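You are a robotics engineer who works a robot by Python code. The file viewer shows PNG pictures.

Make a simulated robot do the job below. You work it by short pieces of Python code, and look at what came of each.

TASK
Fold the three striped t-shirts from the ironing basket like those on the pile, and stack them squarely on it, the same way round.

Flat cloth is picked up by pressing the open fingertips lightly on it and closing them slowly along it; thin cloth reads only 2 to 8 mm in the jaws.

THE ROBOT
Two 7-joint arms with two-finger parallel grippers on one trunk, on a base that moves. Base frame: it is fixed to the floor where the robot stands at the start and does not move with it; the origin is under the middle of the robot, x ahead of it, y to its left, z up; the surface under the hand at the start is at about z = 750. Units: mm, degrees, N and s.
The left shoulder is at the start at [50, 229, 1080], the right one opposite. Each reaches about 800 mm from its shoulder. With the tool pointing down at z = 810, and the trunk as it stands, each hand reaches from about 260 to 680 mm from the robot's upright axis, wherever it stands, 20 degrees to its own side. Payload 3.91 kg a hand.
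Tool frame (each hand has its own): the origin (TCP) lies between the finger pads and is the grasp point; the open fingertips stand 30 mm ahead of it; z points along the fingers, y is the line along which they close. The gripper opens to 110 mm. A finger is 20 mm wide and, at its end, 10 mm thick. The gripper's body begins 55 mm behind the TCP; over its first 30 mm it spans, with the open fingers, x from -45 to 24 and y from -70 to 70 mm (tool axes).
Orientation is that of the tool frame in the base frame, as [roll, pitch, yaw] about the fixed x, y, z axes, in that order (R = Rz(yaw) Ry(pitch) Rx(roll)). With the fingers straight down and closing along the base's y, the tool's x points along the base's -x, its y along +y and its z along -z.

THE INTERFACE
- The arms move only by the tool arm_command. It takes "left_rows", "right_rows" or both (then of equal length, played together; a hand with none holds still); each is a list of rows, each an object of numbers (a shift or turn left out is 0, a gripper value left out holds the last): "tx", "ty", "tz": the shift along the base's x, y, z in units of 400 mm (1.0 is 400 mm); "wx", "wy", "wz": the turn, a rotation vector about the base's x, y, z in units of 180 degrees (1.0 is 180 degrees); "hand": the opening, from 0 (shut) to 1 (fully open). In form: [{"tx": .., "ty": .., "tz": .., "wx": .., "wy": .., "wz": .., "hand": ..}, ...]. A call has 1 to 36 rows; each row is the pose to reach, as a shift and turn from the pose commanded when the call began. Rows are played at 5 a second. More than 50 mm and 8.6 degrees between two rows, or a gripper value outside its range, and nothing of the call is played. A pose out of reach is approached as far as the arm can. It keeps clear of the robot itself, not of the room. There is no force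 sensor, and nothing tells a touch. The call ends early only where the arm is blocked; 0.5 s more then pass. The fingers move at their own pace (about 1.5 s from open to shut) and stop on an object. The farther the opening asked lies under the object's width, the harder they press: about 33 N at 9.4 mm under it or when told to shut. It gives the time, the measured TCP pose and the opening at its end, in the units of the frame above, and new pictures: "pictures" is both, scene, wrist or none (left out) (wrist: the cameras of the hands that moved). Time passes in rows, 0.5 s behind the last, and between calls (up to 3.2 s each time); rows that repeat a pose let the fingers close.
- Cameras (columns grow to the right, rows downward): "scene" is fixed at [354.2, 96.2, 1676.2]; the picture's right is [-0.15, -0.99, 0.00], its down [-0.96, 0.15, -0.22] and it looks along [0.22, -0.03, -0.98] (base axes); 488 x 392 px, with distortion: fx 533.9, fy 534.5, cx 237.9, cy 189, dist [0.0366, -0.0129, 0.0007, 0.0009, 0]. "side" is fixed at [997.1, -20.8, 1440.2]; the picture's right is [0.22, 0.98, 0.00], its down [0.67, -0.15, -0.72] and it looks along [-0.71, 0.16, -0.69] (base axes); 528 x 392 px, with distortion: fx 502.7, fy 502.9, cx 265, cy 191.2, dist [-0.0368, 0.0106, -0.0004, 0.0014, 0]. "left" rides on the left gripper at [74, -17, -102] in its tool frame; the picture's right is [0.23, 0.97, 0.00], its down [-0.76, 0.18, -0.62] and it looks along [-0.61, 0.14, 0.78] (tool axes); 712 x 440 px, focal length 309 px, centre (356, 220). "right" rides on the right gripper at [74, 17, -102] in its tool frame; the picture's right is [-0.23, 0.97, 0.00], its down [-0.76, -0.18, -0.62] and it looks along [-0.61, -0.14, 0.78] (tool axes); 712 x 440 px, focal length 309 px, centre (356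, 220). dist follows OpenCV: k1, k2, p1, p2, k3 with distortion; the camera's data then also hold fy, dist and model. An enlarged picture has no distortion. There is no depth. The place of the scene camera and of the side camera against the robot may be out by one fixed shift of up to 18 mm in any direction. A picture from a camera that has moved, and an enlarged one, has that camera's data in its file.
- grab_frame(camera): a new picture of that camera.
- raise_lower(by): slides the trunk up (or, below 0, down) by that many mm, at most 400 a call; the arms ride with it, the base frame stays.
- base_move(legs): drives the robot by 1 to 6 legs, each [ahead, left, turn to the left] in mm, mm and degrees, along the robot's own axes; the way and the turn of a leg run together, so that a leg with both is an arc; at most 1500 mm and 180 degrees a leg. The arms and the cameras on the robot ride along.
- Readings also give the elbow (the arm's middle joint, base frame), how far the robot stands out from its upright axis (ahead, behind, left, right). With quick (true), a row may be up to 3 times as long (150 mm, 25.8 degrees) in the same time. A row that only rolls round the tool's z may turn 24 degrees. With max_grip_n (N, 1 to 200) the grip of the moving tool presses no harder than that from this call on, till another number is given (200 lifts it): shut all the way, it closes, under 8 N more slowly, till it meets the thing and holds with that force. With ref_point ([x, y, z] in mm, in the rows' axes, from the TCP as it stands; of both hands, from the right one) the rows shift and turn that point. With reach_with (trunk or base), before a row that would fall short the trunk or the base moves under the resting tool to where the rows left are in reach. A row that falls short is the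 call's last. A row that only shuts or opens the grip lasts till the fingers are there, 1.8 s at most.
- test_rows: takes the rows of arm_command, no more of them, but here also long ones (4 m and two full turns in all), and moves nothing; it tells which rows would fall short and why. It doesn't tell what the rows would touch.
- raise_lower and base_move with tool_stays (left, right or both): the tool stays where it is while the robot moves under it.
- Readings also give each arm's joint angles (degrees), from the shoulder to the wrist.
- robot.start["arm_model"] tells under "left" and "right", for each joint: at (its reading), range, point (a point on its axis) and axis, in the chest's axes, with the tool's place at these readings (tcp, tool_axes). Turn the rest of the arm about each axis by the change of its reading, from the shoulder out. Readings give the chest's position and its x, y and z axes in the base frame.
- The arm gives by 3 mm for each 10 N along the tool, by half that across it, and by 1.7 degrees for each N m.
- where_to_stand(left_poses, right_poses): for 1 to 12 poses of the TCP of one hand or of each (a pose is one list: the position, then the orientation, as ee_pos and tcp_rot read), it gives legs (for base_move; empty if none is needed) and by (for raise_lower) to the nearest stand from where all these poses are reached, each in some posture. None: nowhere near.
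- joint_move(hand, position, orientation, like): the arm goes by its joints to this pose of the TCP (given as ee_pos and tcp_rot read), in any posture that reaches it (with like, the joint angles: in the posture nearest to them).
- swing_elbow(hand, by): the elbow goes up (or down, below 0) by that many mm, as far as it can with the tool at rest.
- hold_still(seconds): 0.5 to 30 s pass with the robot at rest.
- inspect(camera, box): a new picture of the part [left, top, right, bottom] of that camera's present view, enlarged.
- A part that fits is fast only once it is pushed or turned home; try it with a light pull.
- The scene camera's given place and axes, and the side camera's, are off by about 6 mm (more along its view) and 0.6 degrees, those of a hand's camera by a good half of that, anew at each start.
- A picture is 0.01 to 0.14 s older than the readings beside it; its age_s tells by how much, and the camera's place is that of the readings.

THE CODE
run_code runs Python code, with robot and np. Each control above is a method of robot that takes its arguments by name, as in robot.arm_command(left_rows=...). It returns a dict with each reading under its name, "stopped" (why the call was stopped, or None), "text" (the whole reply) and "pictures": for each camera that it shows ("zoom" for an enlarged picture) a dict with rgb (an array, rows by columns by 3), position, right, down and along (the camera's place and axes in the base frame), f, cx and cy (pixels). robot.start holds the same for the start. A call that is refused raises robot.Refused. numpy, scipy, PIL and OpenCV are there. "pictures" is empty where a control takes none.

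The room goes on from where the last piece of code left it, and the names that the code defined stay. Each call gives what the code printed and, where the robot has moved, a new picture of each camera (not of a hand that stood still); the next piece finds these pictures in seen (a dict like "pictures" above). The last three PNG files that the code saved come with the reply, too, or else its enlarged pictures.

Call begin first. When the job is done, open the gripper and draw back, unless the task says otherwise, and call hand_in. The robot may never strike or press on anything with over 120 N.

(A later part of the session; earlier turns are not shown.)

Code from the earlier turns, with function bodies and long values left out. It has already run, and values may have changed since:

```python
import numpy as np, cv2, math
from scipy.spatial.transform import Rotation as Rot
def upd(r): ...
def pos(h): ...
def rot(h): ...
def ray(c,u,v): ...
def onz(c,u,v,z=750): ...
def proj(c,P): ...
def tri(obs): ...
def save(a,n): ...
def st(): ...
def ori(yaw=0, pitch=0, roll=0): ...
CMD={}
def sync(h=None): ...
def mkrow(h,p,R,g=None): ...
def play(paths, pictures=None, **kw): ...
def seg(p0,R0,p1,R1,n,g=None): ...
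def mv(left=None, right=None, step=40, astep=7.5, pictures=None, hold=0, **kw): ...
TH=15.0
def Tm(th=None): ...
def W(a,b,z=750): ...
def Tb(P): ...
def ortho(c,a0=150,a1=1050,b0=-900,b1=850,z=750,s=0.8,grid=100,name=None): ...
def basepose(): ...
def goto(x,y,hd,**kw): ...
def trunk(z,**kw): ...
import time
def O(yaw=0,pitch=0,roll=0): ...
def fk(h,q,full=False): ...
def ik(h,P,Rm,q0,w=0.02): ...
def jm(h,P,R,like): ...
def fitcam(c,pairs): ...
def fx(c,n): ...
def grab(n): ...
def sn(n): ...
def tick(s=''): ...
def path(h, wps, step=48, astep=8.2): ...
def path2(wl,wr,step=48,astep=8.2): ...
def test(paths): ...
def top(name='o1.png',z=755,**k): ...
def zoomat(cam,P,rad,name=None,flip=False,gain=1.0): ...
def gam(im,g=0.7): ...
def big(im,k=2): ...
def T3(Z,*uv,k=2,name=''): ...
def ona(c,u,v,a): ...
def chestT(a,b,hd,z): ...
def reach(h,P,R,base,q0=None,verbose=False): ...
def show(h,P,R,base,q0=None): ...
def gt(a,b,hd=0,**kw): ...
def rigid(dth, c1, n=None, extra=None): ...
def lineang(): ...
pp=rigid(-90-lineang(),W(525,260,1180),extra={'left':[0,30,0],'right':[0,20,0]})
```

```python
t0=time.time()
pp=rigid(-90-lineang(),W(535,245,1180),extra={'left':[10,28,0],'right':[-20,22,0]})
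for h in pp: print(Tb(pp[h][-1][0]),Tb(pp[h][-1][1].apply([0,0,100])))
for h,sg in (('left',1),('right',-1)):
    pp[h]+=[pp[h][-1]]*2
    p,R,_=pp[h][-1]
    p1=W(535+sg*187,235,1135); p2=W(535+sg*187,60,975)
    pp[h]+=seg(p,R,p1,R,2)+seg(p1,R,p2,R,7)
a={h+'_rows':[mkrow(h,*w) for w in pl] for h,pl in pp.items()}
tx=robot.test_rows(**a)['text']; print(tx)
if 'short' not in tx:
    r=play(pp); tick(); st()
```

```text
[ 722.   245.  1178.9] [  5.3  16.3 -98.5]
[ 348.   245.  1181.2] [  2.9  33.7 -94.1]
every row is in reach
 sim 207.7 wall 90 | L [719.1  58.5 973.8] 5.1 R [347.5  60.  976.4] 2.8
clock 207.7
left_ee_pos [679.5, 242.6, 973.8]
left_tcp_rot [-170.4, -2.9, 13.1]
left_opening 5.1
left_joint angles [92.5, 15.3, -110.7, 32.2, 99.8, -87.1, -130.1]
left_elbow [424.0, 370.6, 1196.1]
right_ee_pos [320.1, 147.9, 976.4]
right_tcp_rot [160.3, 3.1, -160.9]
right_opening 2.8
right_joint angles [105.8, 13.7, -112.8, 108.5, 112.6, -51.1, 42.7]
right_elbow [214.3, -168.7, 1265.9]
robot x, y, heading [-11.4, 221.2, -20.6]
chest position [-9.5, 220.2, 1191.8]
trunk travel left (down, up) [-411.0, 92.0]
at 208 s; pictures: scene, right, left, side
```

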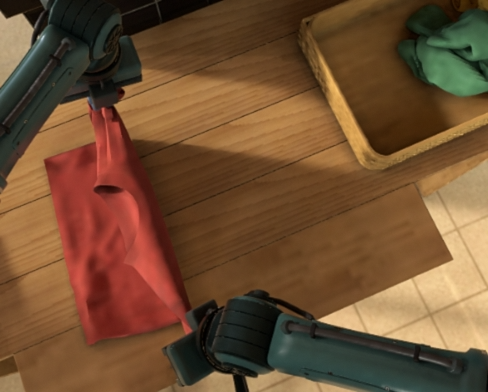

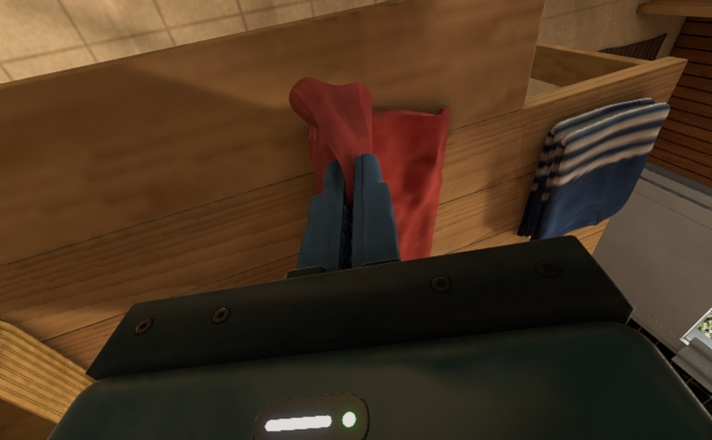

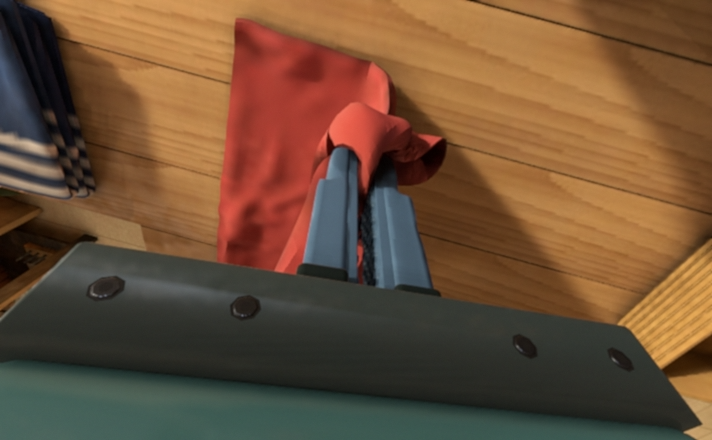

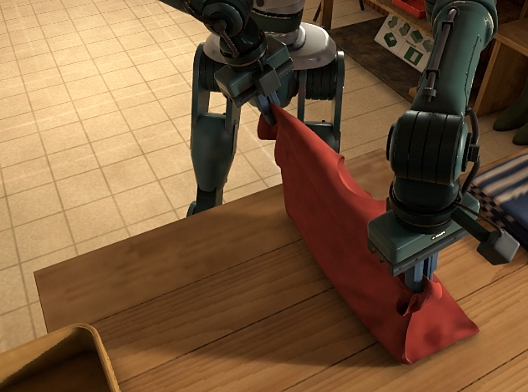

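```python
t0=time.time()
keep={h:CMD[h] for h in CMD}
gt(55,20,-35,tool_stays='both'); tick()
def safe(pp,**kw):
    n=len(next(iter(pp.values())))
    a={h+'_rows':[mkrow(h,*w) for w in pl[:36]] for h,pl in pp.items()}
    tx=robot.test_rows(**a)['text']
    if 'short' in tx: print('NOT PLAYED:',tx); return None
    return play(pp,**kw)
pp=path2([(W(720,-40,880),O(-180,-5,-20),0),(W(712,-145,797),O(-180,-10,-35),0)],[(W(350,-40,880),O(0,0,25),0),(W(355,-145,797),O(0,0,40),0)],step=35)
r=safe(pp); tick()
```

```text
base [ 52.7  35.9 -20.5] table [60.2 21. ]
 sim 216.1 wall 124 | L [721.3  57.9 972.4] 5.1 R [349.   60.8 977.3] 2.8
NOT PLAYED: left hand would fall short: row 7, 8, 9 (row 7: the arm is stretched; short by 3.0 mm and 0.0 degrees; no clear posture reaches the last pose from here; it does with the base 100.0 mm ahead and 0.0 to the left and the trunk moved by -150.0; with reach_with the robot looks for a place from which the rows are in reach)
 sim 216.1 wall 128 | L [721.3  57.9 972.4] 5.1 R [349.   60.8 977.3] 2.8
at 217 s; pictures: scene, side
```

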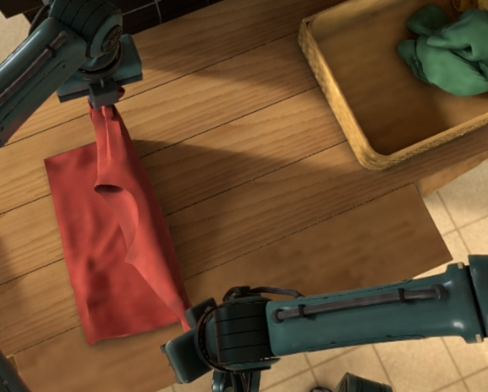

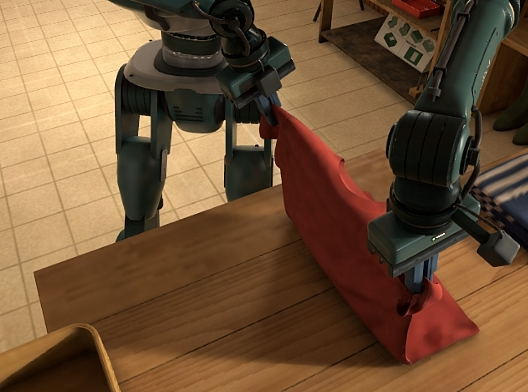

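```python
t0=time.time()
r=safe(path2([(W(720,-10,925),O(-180,-5,-12),0)],[(W(350,-10,925),O(0,0,25),0)],step=35)); tick()
trunk(1140); tick()
gt(62,-50,-35); tick()
pp=path2([(W(712,-150,797),O(-180,-15,-22),0)],[(W(355,-150,797),O(0,0,40),0)],step=30)
r=safe(pp); tick()
```

```text
sim 221.9 wall 44 | L [719.5  -9.6 926.3] 5.1 R [348.8  -9.2 925.5] 2.8
 sim 223.2 wall 56 | L [720.1 -10.2 875.6] 5.1 R [348.5  -9.6 875. ] 2.8
STOPPED: stopped in leg 1: the robot was blocked; the commanded pose is now the measured one
base [ 67.6 -20.5 -20.2] table [ 60.  -37.3]
 sim 226.5 wall 83 | L [722.4 -60.2 877.3] 5.1 R [350.6 -61.7 875.9] 2.8
 sim 228.5 wall 99 | L [ 711.1 -154.1  795.6] 5.1 R [ 357.  -157.6  796.1] 2.8
at 229 s; pictures: scene, right, left, side
```

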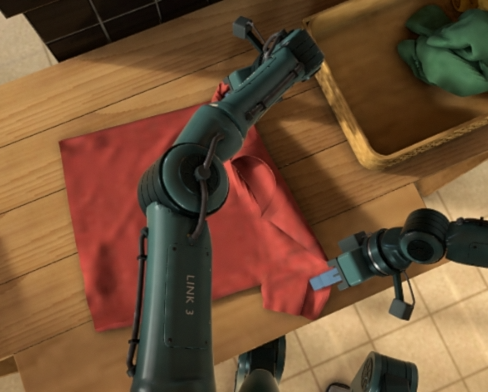

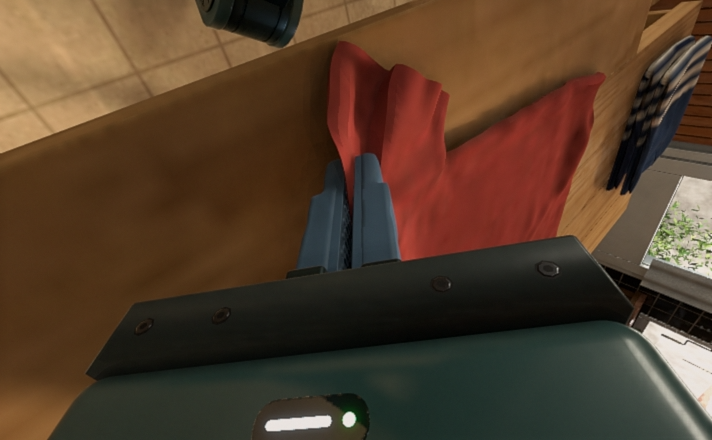

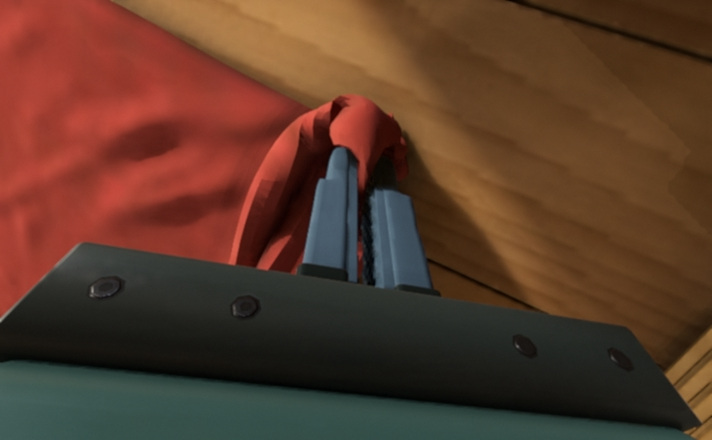

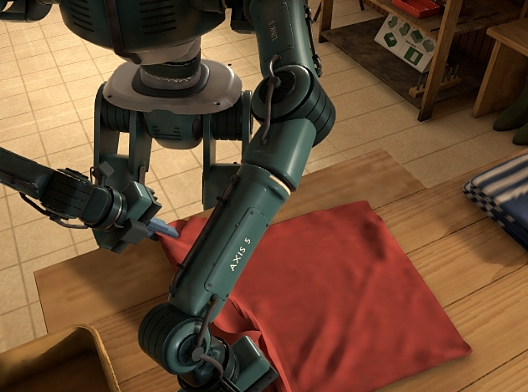

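```python
t0=time.time()
def back(h,d): return CMD[h][0]-CMD[h][1].apply([0,0,d])
pp=path2([(None,None,35),(back('left',40)+[0,0,15],None,35),(W(640,-60,950),O(-150,0,0),35),(W(480,60,1080),O(-80,0,0),60)],
         [(None,None,35),(back('right',40)+[0,0,15],None,35),(W(320,-220,950),O(-10,0,10),35),(W(300,-330,1080),O(-20,0,0),60)])
r=safe(pp); tick()
trunk(1190); gt(20,0,0); tick()
r=safe(path2([(W(400,380,1080),O(-20,0,0),60)],[(W(380,-380,1080),O(20,0,0),60)])); tick()
top();
```

```text
sim 233.6 wall 26 | L [ 479.6   55.  1079.1] 60.0 R [ 298.6 -337.2 1082.2] 59.9
STOPPED: the arm was blocked; the commanded pose is now the measured one
base [26.3  6.9 14.9] table [27.2 -0.1]
 sim 236.8 wall 30 | L [ 312.6  315.3 1084. ] 60.0 R [ 387.2 -108.1 1085.7] 59.9
 sim 238.6 wall 31 | L [ 399.5  378.9 1079.7] 60.0 R [ 378.3 -381.2 1081.3] 59.9
at 239 s; pictures: scene, right, left, side, o1.png
```

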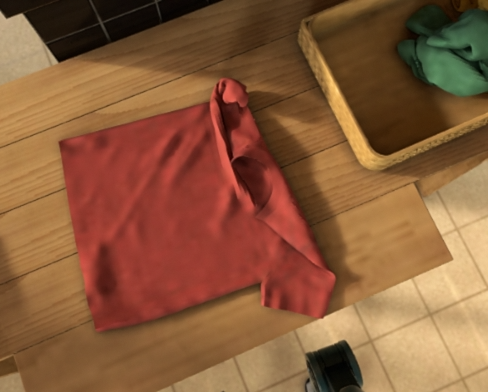

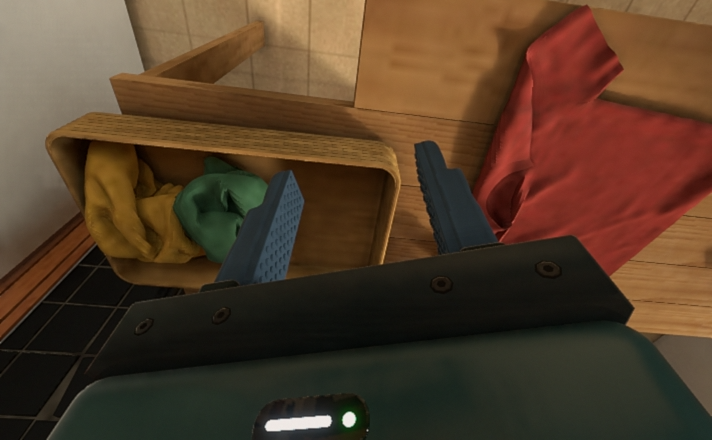

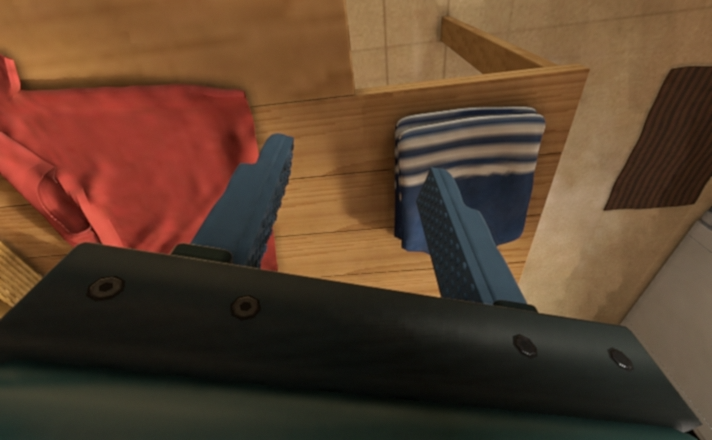

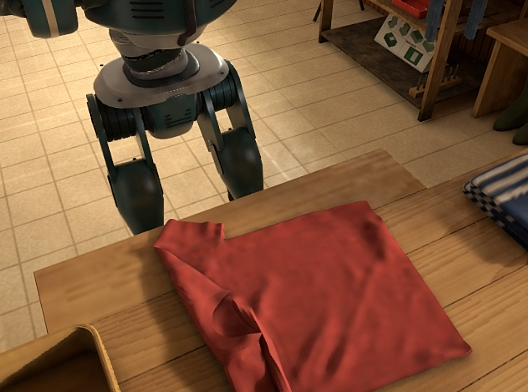

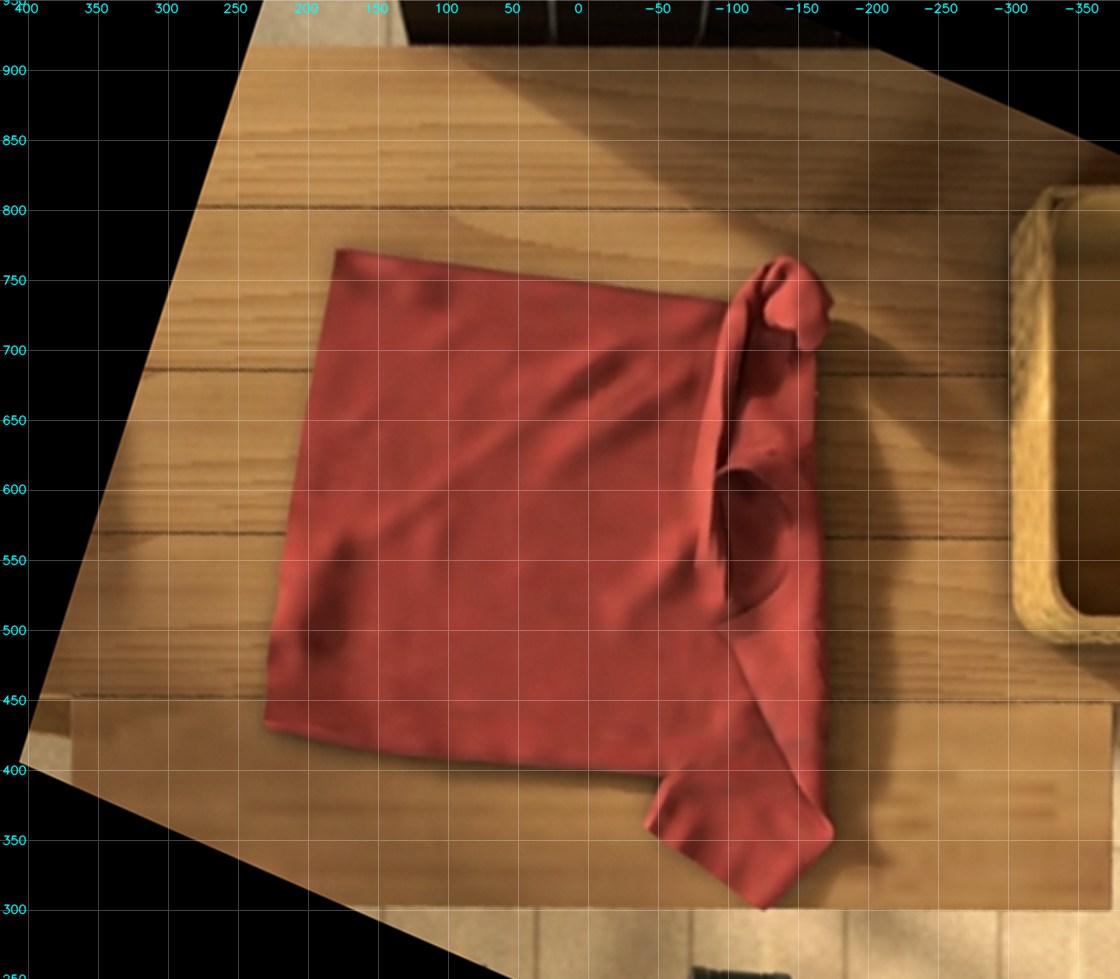

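```python
st()
Z=[zoomat('scene',W(620,-130,770),170),zoomat('side',W(600,-130,770),120),zoomat('right',W(600,-130,770),150)]
save(gam(big(Z[0]['rgb'])),'a.png');save(gam(big(Z[1]['rgb'])),'b.png')
```

```text
clock 238.6
left_ee_pos [287.8, 469.4, 1079.7]
left_tcp_rot [179.8, 0.1, 175.0]
left_opening 60.0
left_joint angles [124.4, 77.3, -105.3, 110.6, 103.3, -104.5, 14.1]
left_elbow [8.0, 548.4, 1188.5]
right_ee_pos [464.1, -270.3, 1081.3]
right_tcp_rot [179.9, 0.1, -145.0]
right_opening 59.9
right_joint angles [140.0, 78.3, -120.8, 114.0, 106.2, -103.0, 14.8]
right_elbow [263.2, -478.7, 1198.4]
robot x, y, heading [26.2, 6.9, 14.9]
chest position [20.7, 4.3, 1145.1]
trunk travel left (down, up) [-365.0, 138.0]
at 239 s; pictures: a.png, b.png
```

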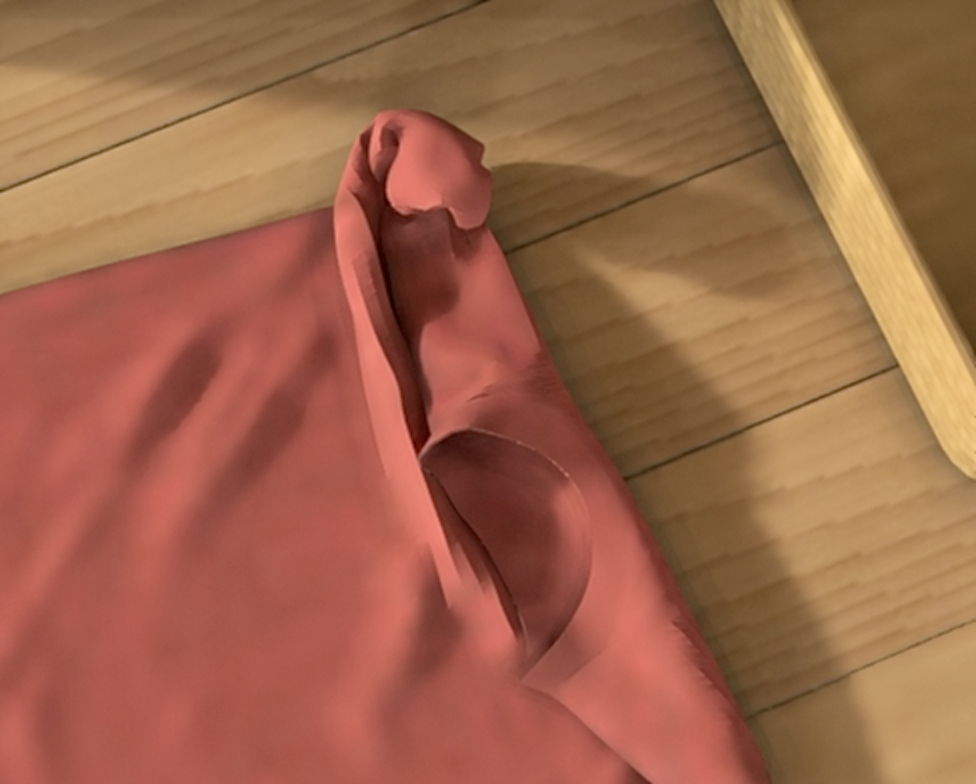

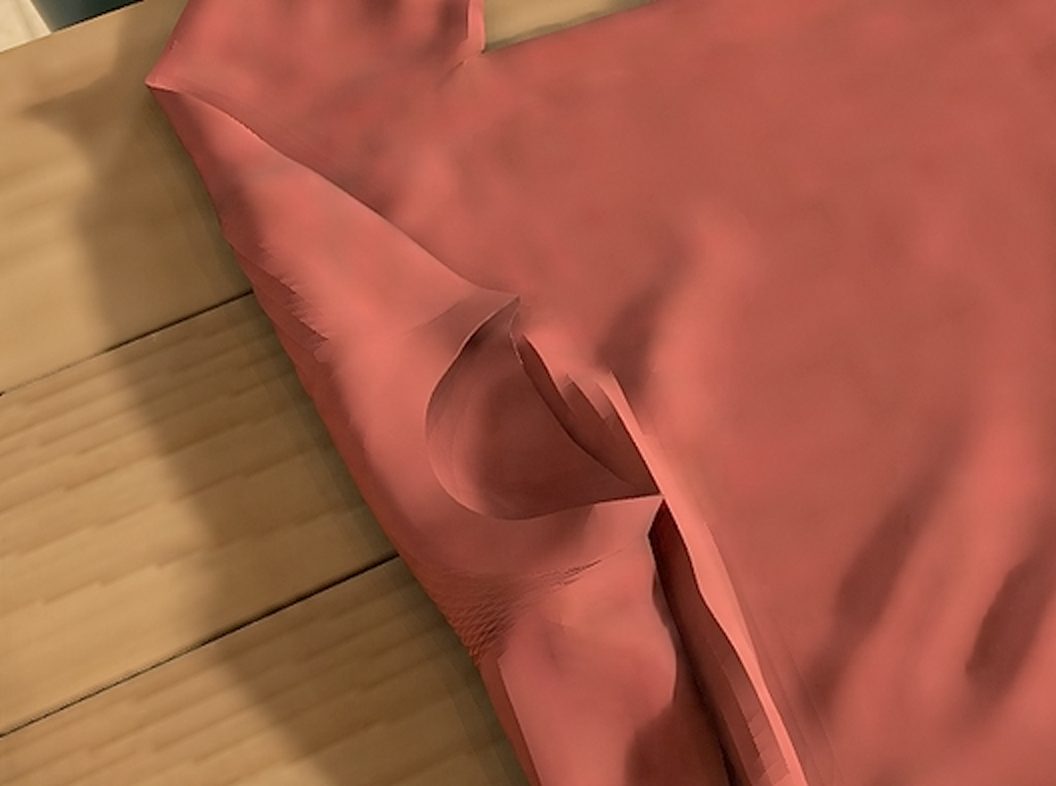

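```python
T3(Z,(420,460),(662,495),name='neck far')
T3(Z,(523,680),(518,296),name='neck near')
T3(Z,(590,540),(427,425),name='front neck')
T3(Z,(452,607),(610,370),name='pleat end')
T3(Z,(490,560),(575,445),name='back neck')
t0=time.time()
gt(85,0,0); tick()
r=safe({'right':path('right',[(W(640,-150,930),O(0,10),50)])}); tick()
Z=[zoomat('scene',W(700,-130,770),120),zoomat('right',W(680,-130,770),110)]
save(gam(big(Z[1]['rgb'])),'b.png')
```

```text
neck far [603.1 -87.5 779. ] [1.2 1.2]
neck near [501.4 -90.8 759.8] [1.6 1.6]
front neck [ 542.8 -140.9  773.9] [0.6 0.6]
pleat end [542.7 -75.9 759.3] [1.4 1.4]
back neck [557.5 -98.5 751. ] [3.2 3.2]
base [79.8 21.1 14.9] table [82.5 -0.3]
 sim 239.8 wall 3 | L [ 458.3  379.2 1079.2] 60.0 R [ 438.9 -380.9 1081.9] 59.9
 sim 241.9 wall 5 | L [ 458.2  379.  1079.6] 60.0 R [ 639.2 -149.4  929.7] 49.5
at 242 s; pictures: scene, right, left, side, b.png
```

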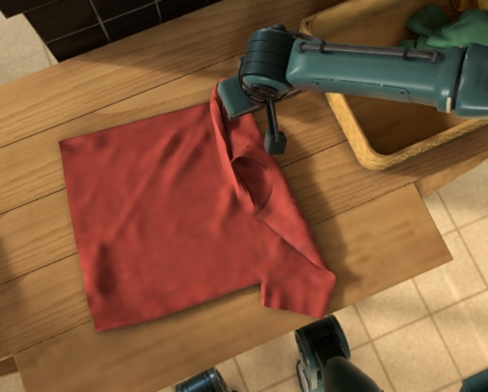

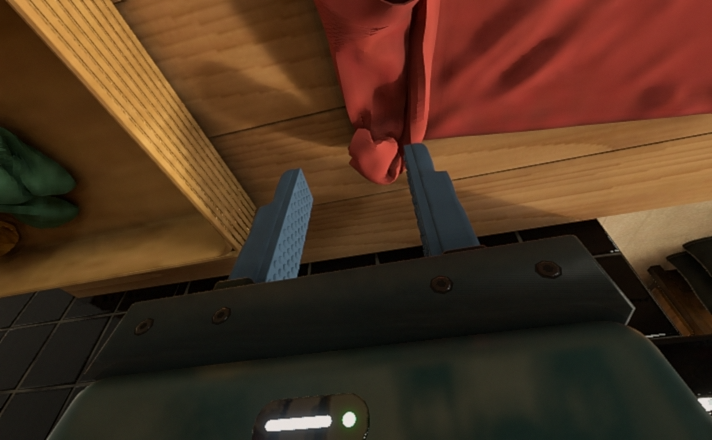

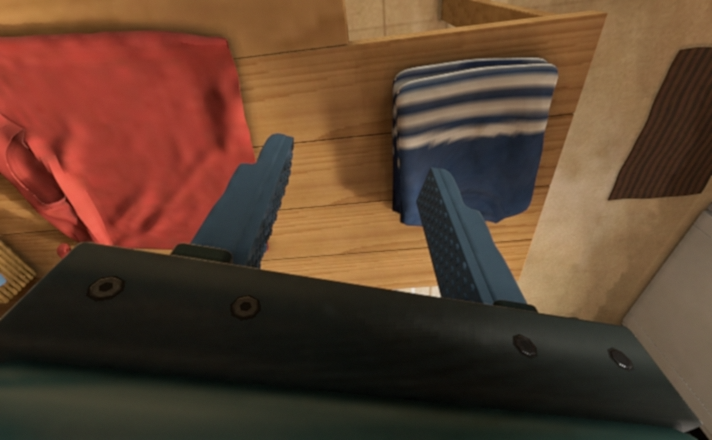

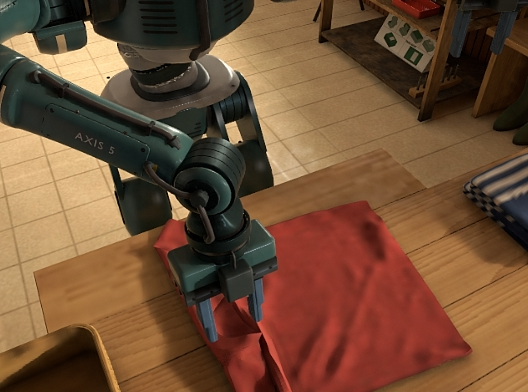

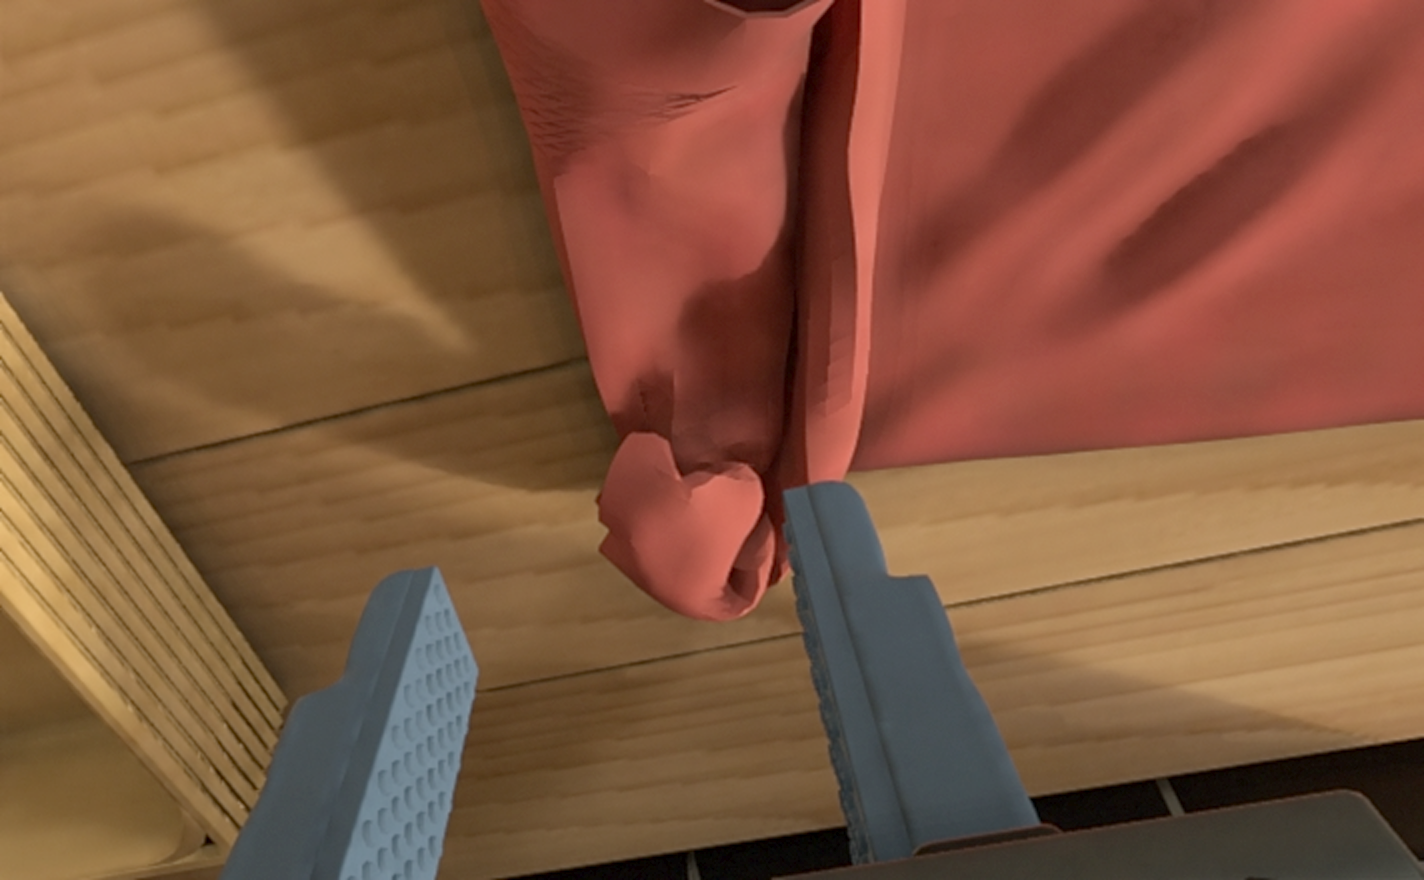

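```python
t0=time.time()
r=safe({'right':path('right',[(W(606,-92,850),O(0,0),36),(W(606,-92,795),O(0,0),36,4),(None,None,0)])}); tick()
r=safe({'right':path('right',[(W(606,-120,840),None,0),(W(606,-175,860),None,0),(W(608,-235,840),None,0),(W(610,-268,800),None,0)],step=25)},pictures='wrist'); tick()
save(r['pictures']['right']['rgb'],'a.png')
r=safe({'right':path('right',[(None,None,25),(W(610,-265,900),None,25),(W(480,-380,1000),O(0,0),50)])}); tick()
top();
```

```text
sim 244.5 wall 12 | L [ 458.2  379.1 1079.4] 60.0 R [606.3 -92.2 794.8] 3.2
 sim 247.8 wall 41 | L [ 458.2  379.2 1079.5] 60.0 R [ 610.5 -267.   799.9] 3.3
 sim 255.1 wall 77 | L [ 458.2  379.3 1079.4] 60.0 R [ 479.1 -379.4 1001.1] 50.6
at 255 s; pictures: scene, right, side, a.png, o1.png
```

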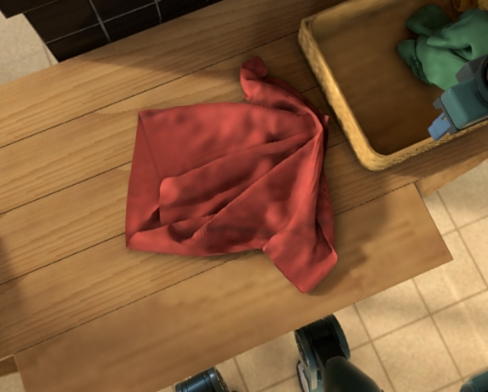

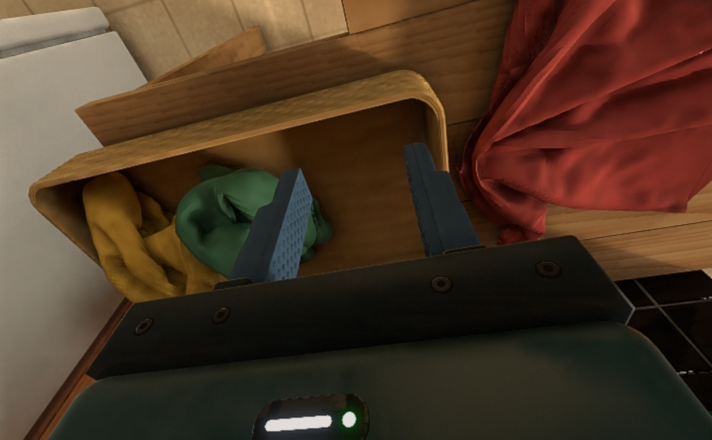

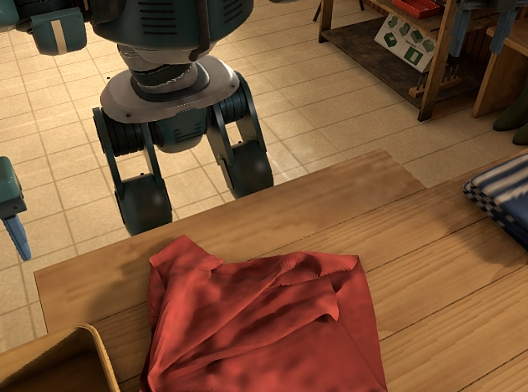

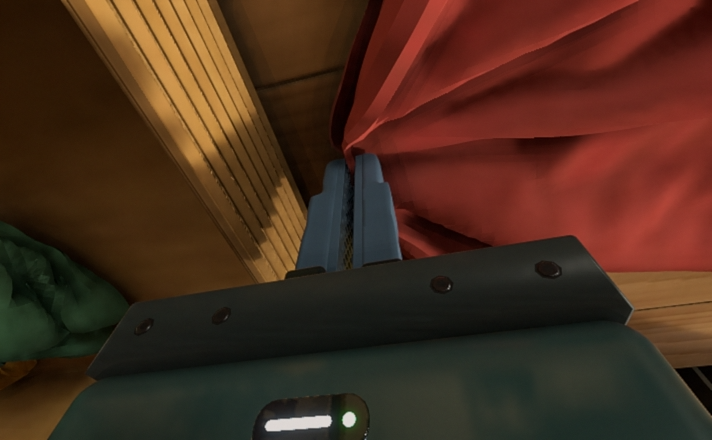

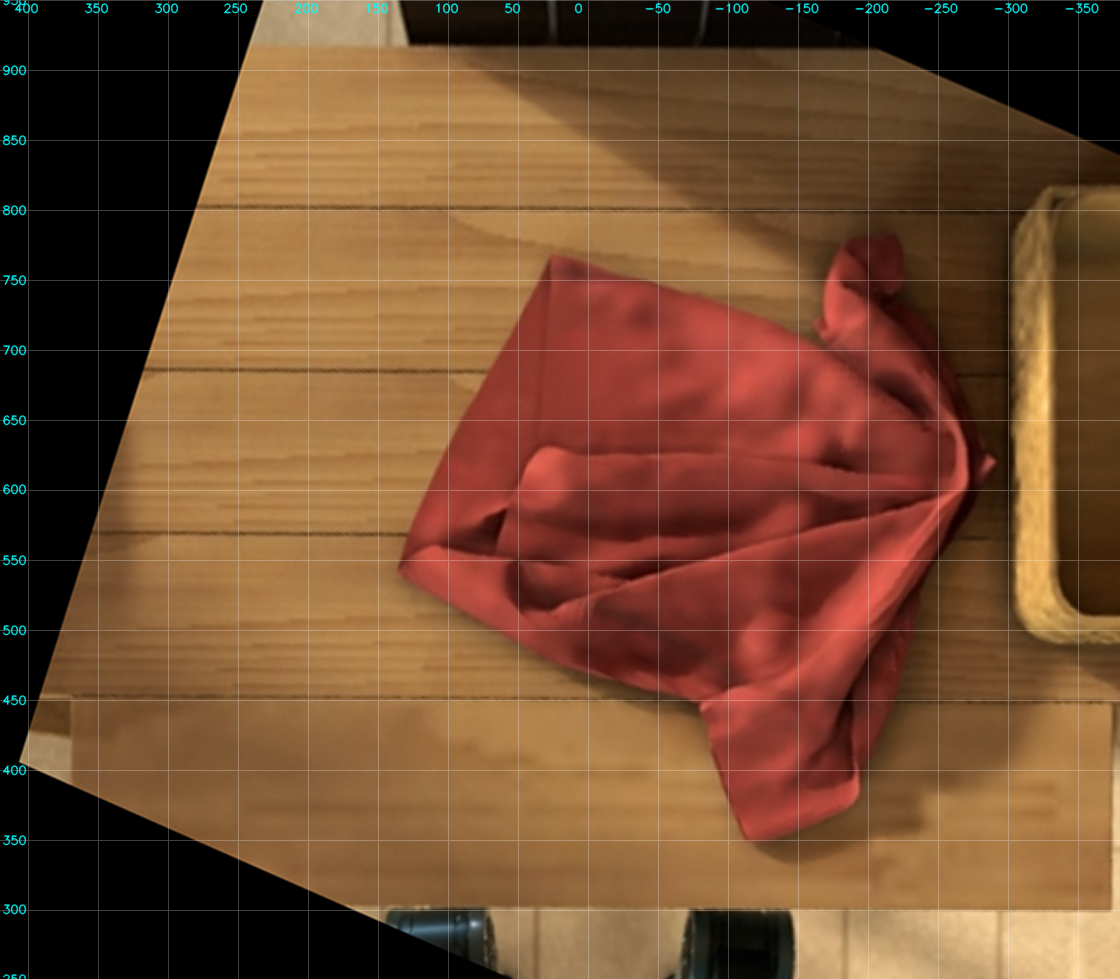

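```python
t0=time.time()
gt(85,150,0); tick()
def tipz(pitch=0,roll=0,g=0):
    p=np.radians(abs(pitch)); q=np.radians(abs(roll))
    return 750+30*np.cos(p)*np.cos(q)+10*np.sin(p)+(g/2+(5 if roll else 0))*np.sin(q)
def at(a,b,R,z):
    # TCP pose whose fingertip middle is over (a,b), with the TCP at height z
    d=R.apply([0,0,30]); return W(a,b,z)-np.array([d[0],d[1],0])
RL,RR=O(-26,0),O(-20,22)
PLg,PRg=at(555,112,RL,779),at(749,20,RR,tipz(22)-1)
pp=path2([(PLg+[0,0,90],RL,55),(PLg+[0,0,15],RL,55,3)],[(PRg+[0,0,90],RR,55),(PRg+[0,0,15],RR,55,3)])
r=safe(pp,pictures='wrist'); tick()
```

```text
base [ 43.6 169.6  15.1] table [ 86.  152.5]
 sim 257.2 wall 3 | L [ 459.4  534.7 1079.9] 60.0 R [ 482.  -222.5 1000.2] 50.6
 sim 260.5 wall 9 | L [553.2 110.5 792.6] 55.3 R [737.8  24.7 794.9] 55.1
at 260 s; pictures: scene, right, left, side
```

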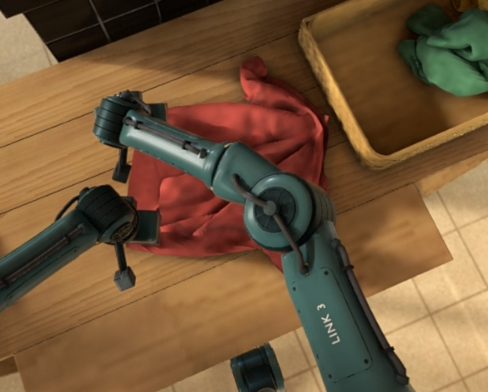

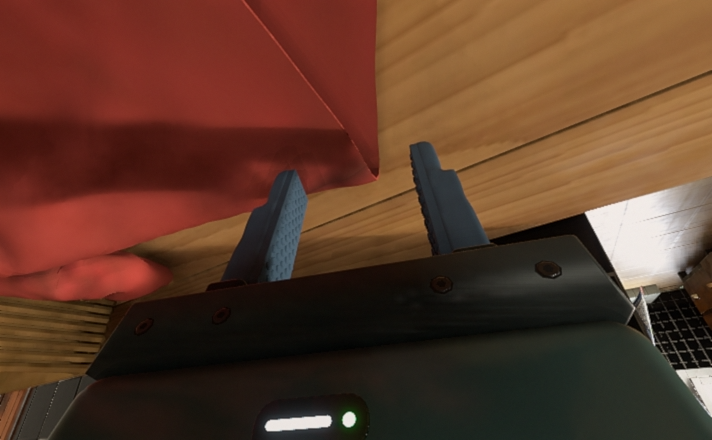

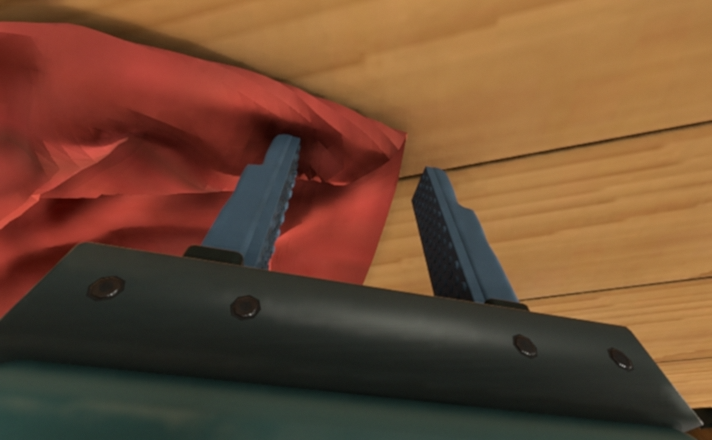

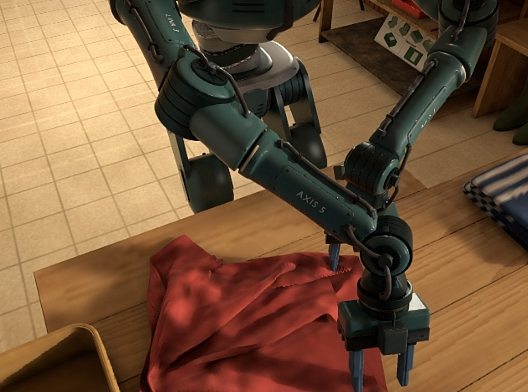

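```python
t0=time.time()
PRg=PRg+W(-5,0,0)
def closing(g0,n=5): return [(None,None,g) for g in np.linspace(g0,0,n+1)[1:]]
def pinch2(PL,PR,g0=55,n=5):
    pp=path2([(PL,None,g0,2)],[(PR,None,g0,2)])
    for h in pp:
        p,R,_=pp[h][-1]
        # a hair of movement keeps the rows at their usual pace
        pp[h]+=[(p,R,g) for g in np.linspace(g0,0,n+1)[1:]]
    return pp
r=play(pinch2(PLg,PRg),pictures='wrist'); tick()
save(np.hstack([r['pictures']['left']['rgb'],r['pictures']['right']['rgb']]),'a.png')
r=safe(path2([(W(500,110,900),O(-15,0),0)],[(W(715,25,900),O(-15,20),0)],step=40)); tick()
```

```text
sim 273.0 wall 101 | L [553.6 110.2 783.5] 4.3 R [733.2  22.9 781.8] 3.9
 sim 274.3 wall 113 | L [502.8 109.3 898.2] 4.5 R [715.4  28.3 899.7] 4.0
at 274 s; pictures: scene, right, left, side, a.png
```

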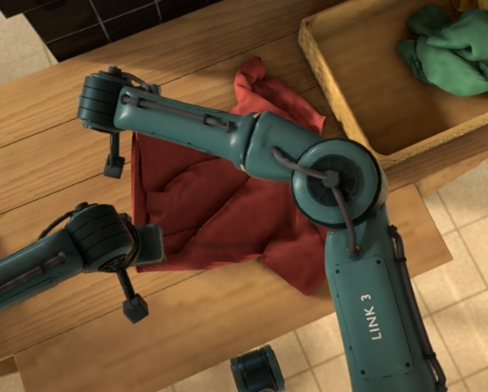

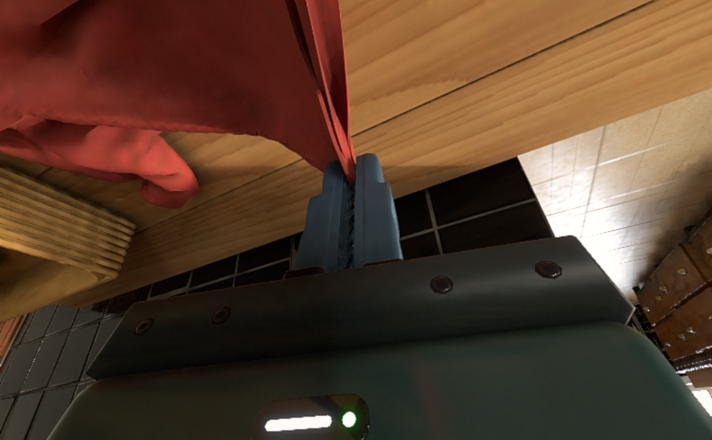

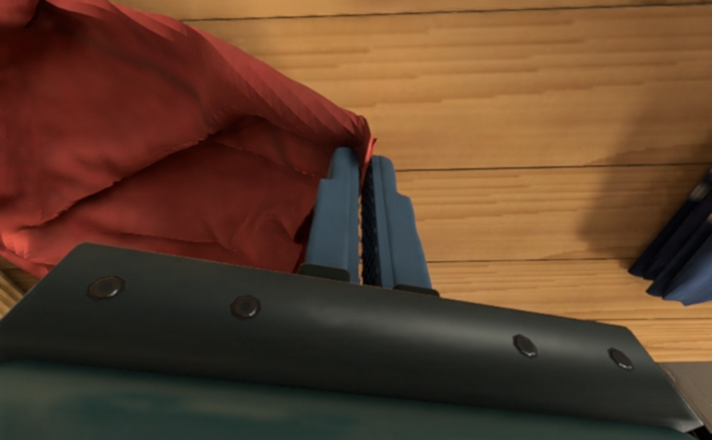

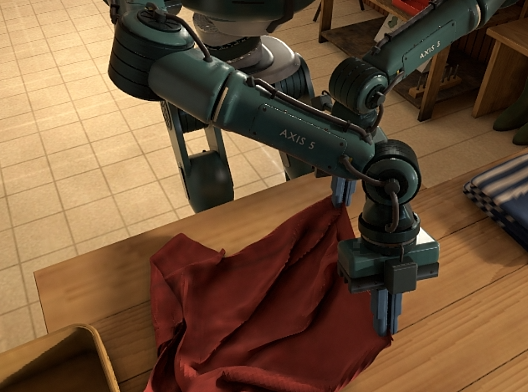

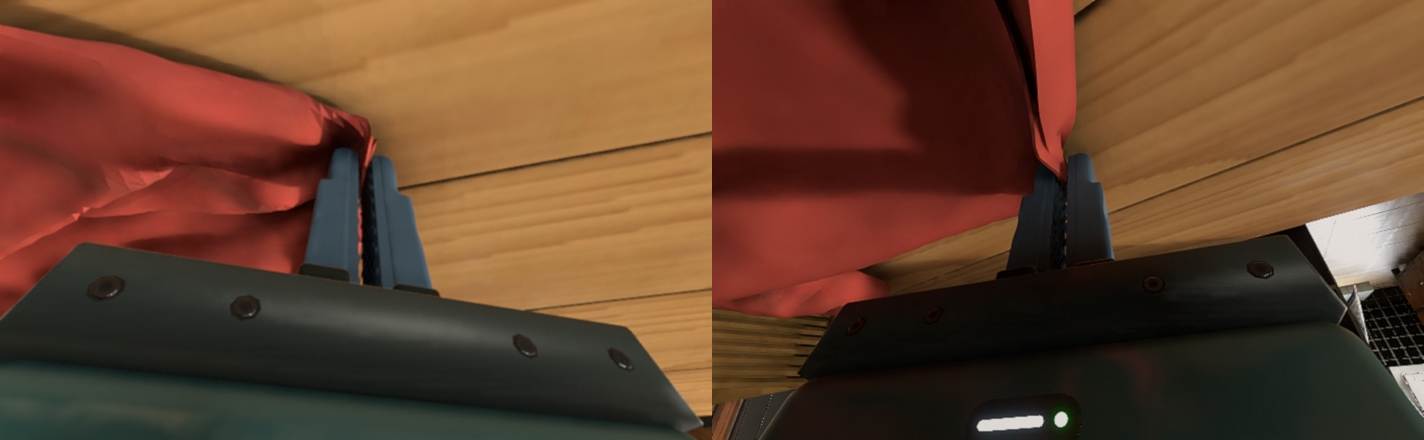

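```python
t0=time.time()
pp=path2([(W(440,130,1130),O(-25,5),0)],[(W(645,30,1130),O(-25,20),0)],step=45)
r=safe(pp); tick()
trunk(1270); tick()
```

```text
sim 276.1 wall 16 | L [ 441.5  134.6 1134.2] 4.5 R [ 645.4   31.7 1131.1] 4.0
 sim 278.1 wall 30 | L [ 440.9  133.  1242.4] 4.5 R [ 645.7   33.2 1240.7] 4.0
at 278 s; pictures: scene, right, left, side
```

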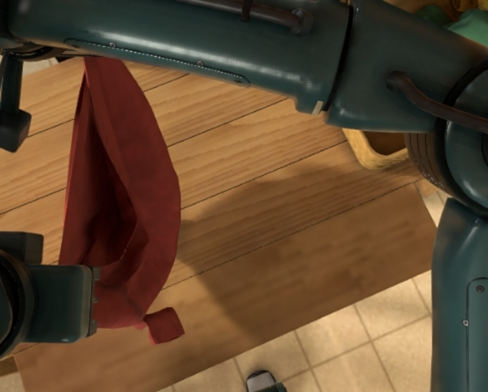

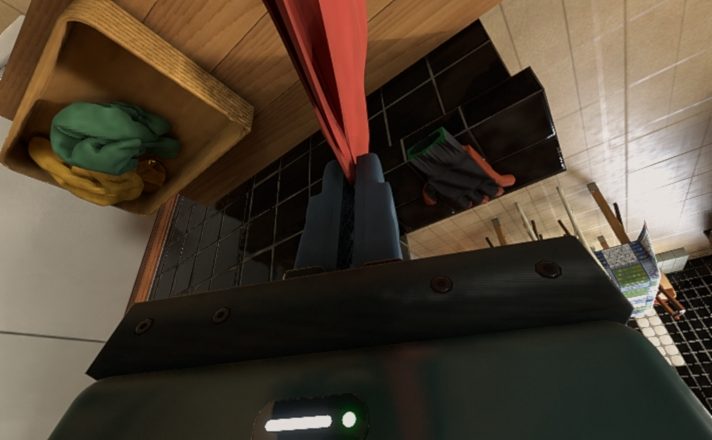

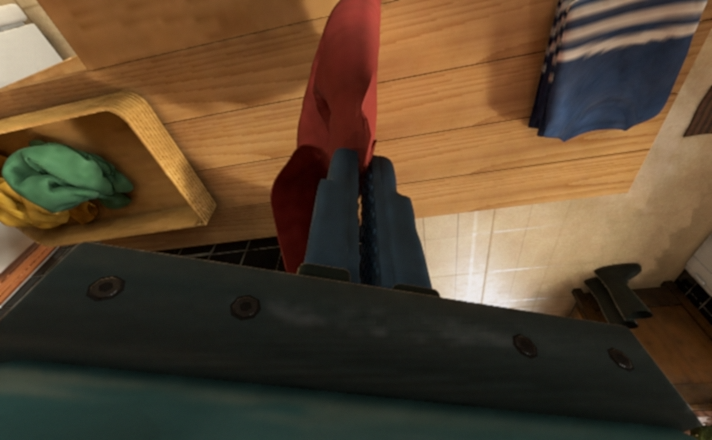

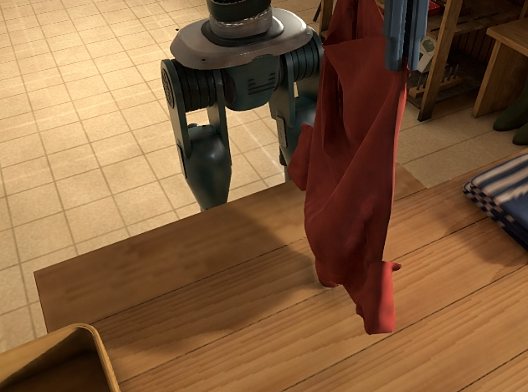

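```python
Z=[zoomat('scene',W(520,60,1100),170),zoomat('side',W(540,60,950),250),zoomat('left',W(440,100,1050),150)]
save(gam(big(Z[0]['rgb'])),'a.png');save(gam(big(Z[1]['rgb'])),'b.png');save(gam(big(Z[2]['rgb'])),'c.png')
```

```text
at 282 s; pictures: a.png, b.png, c.png
```

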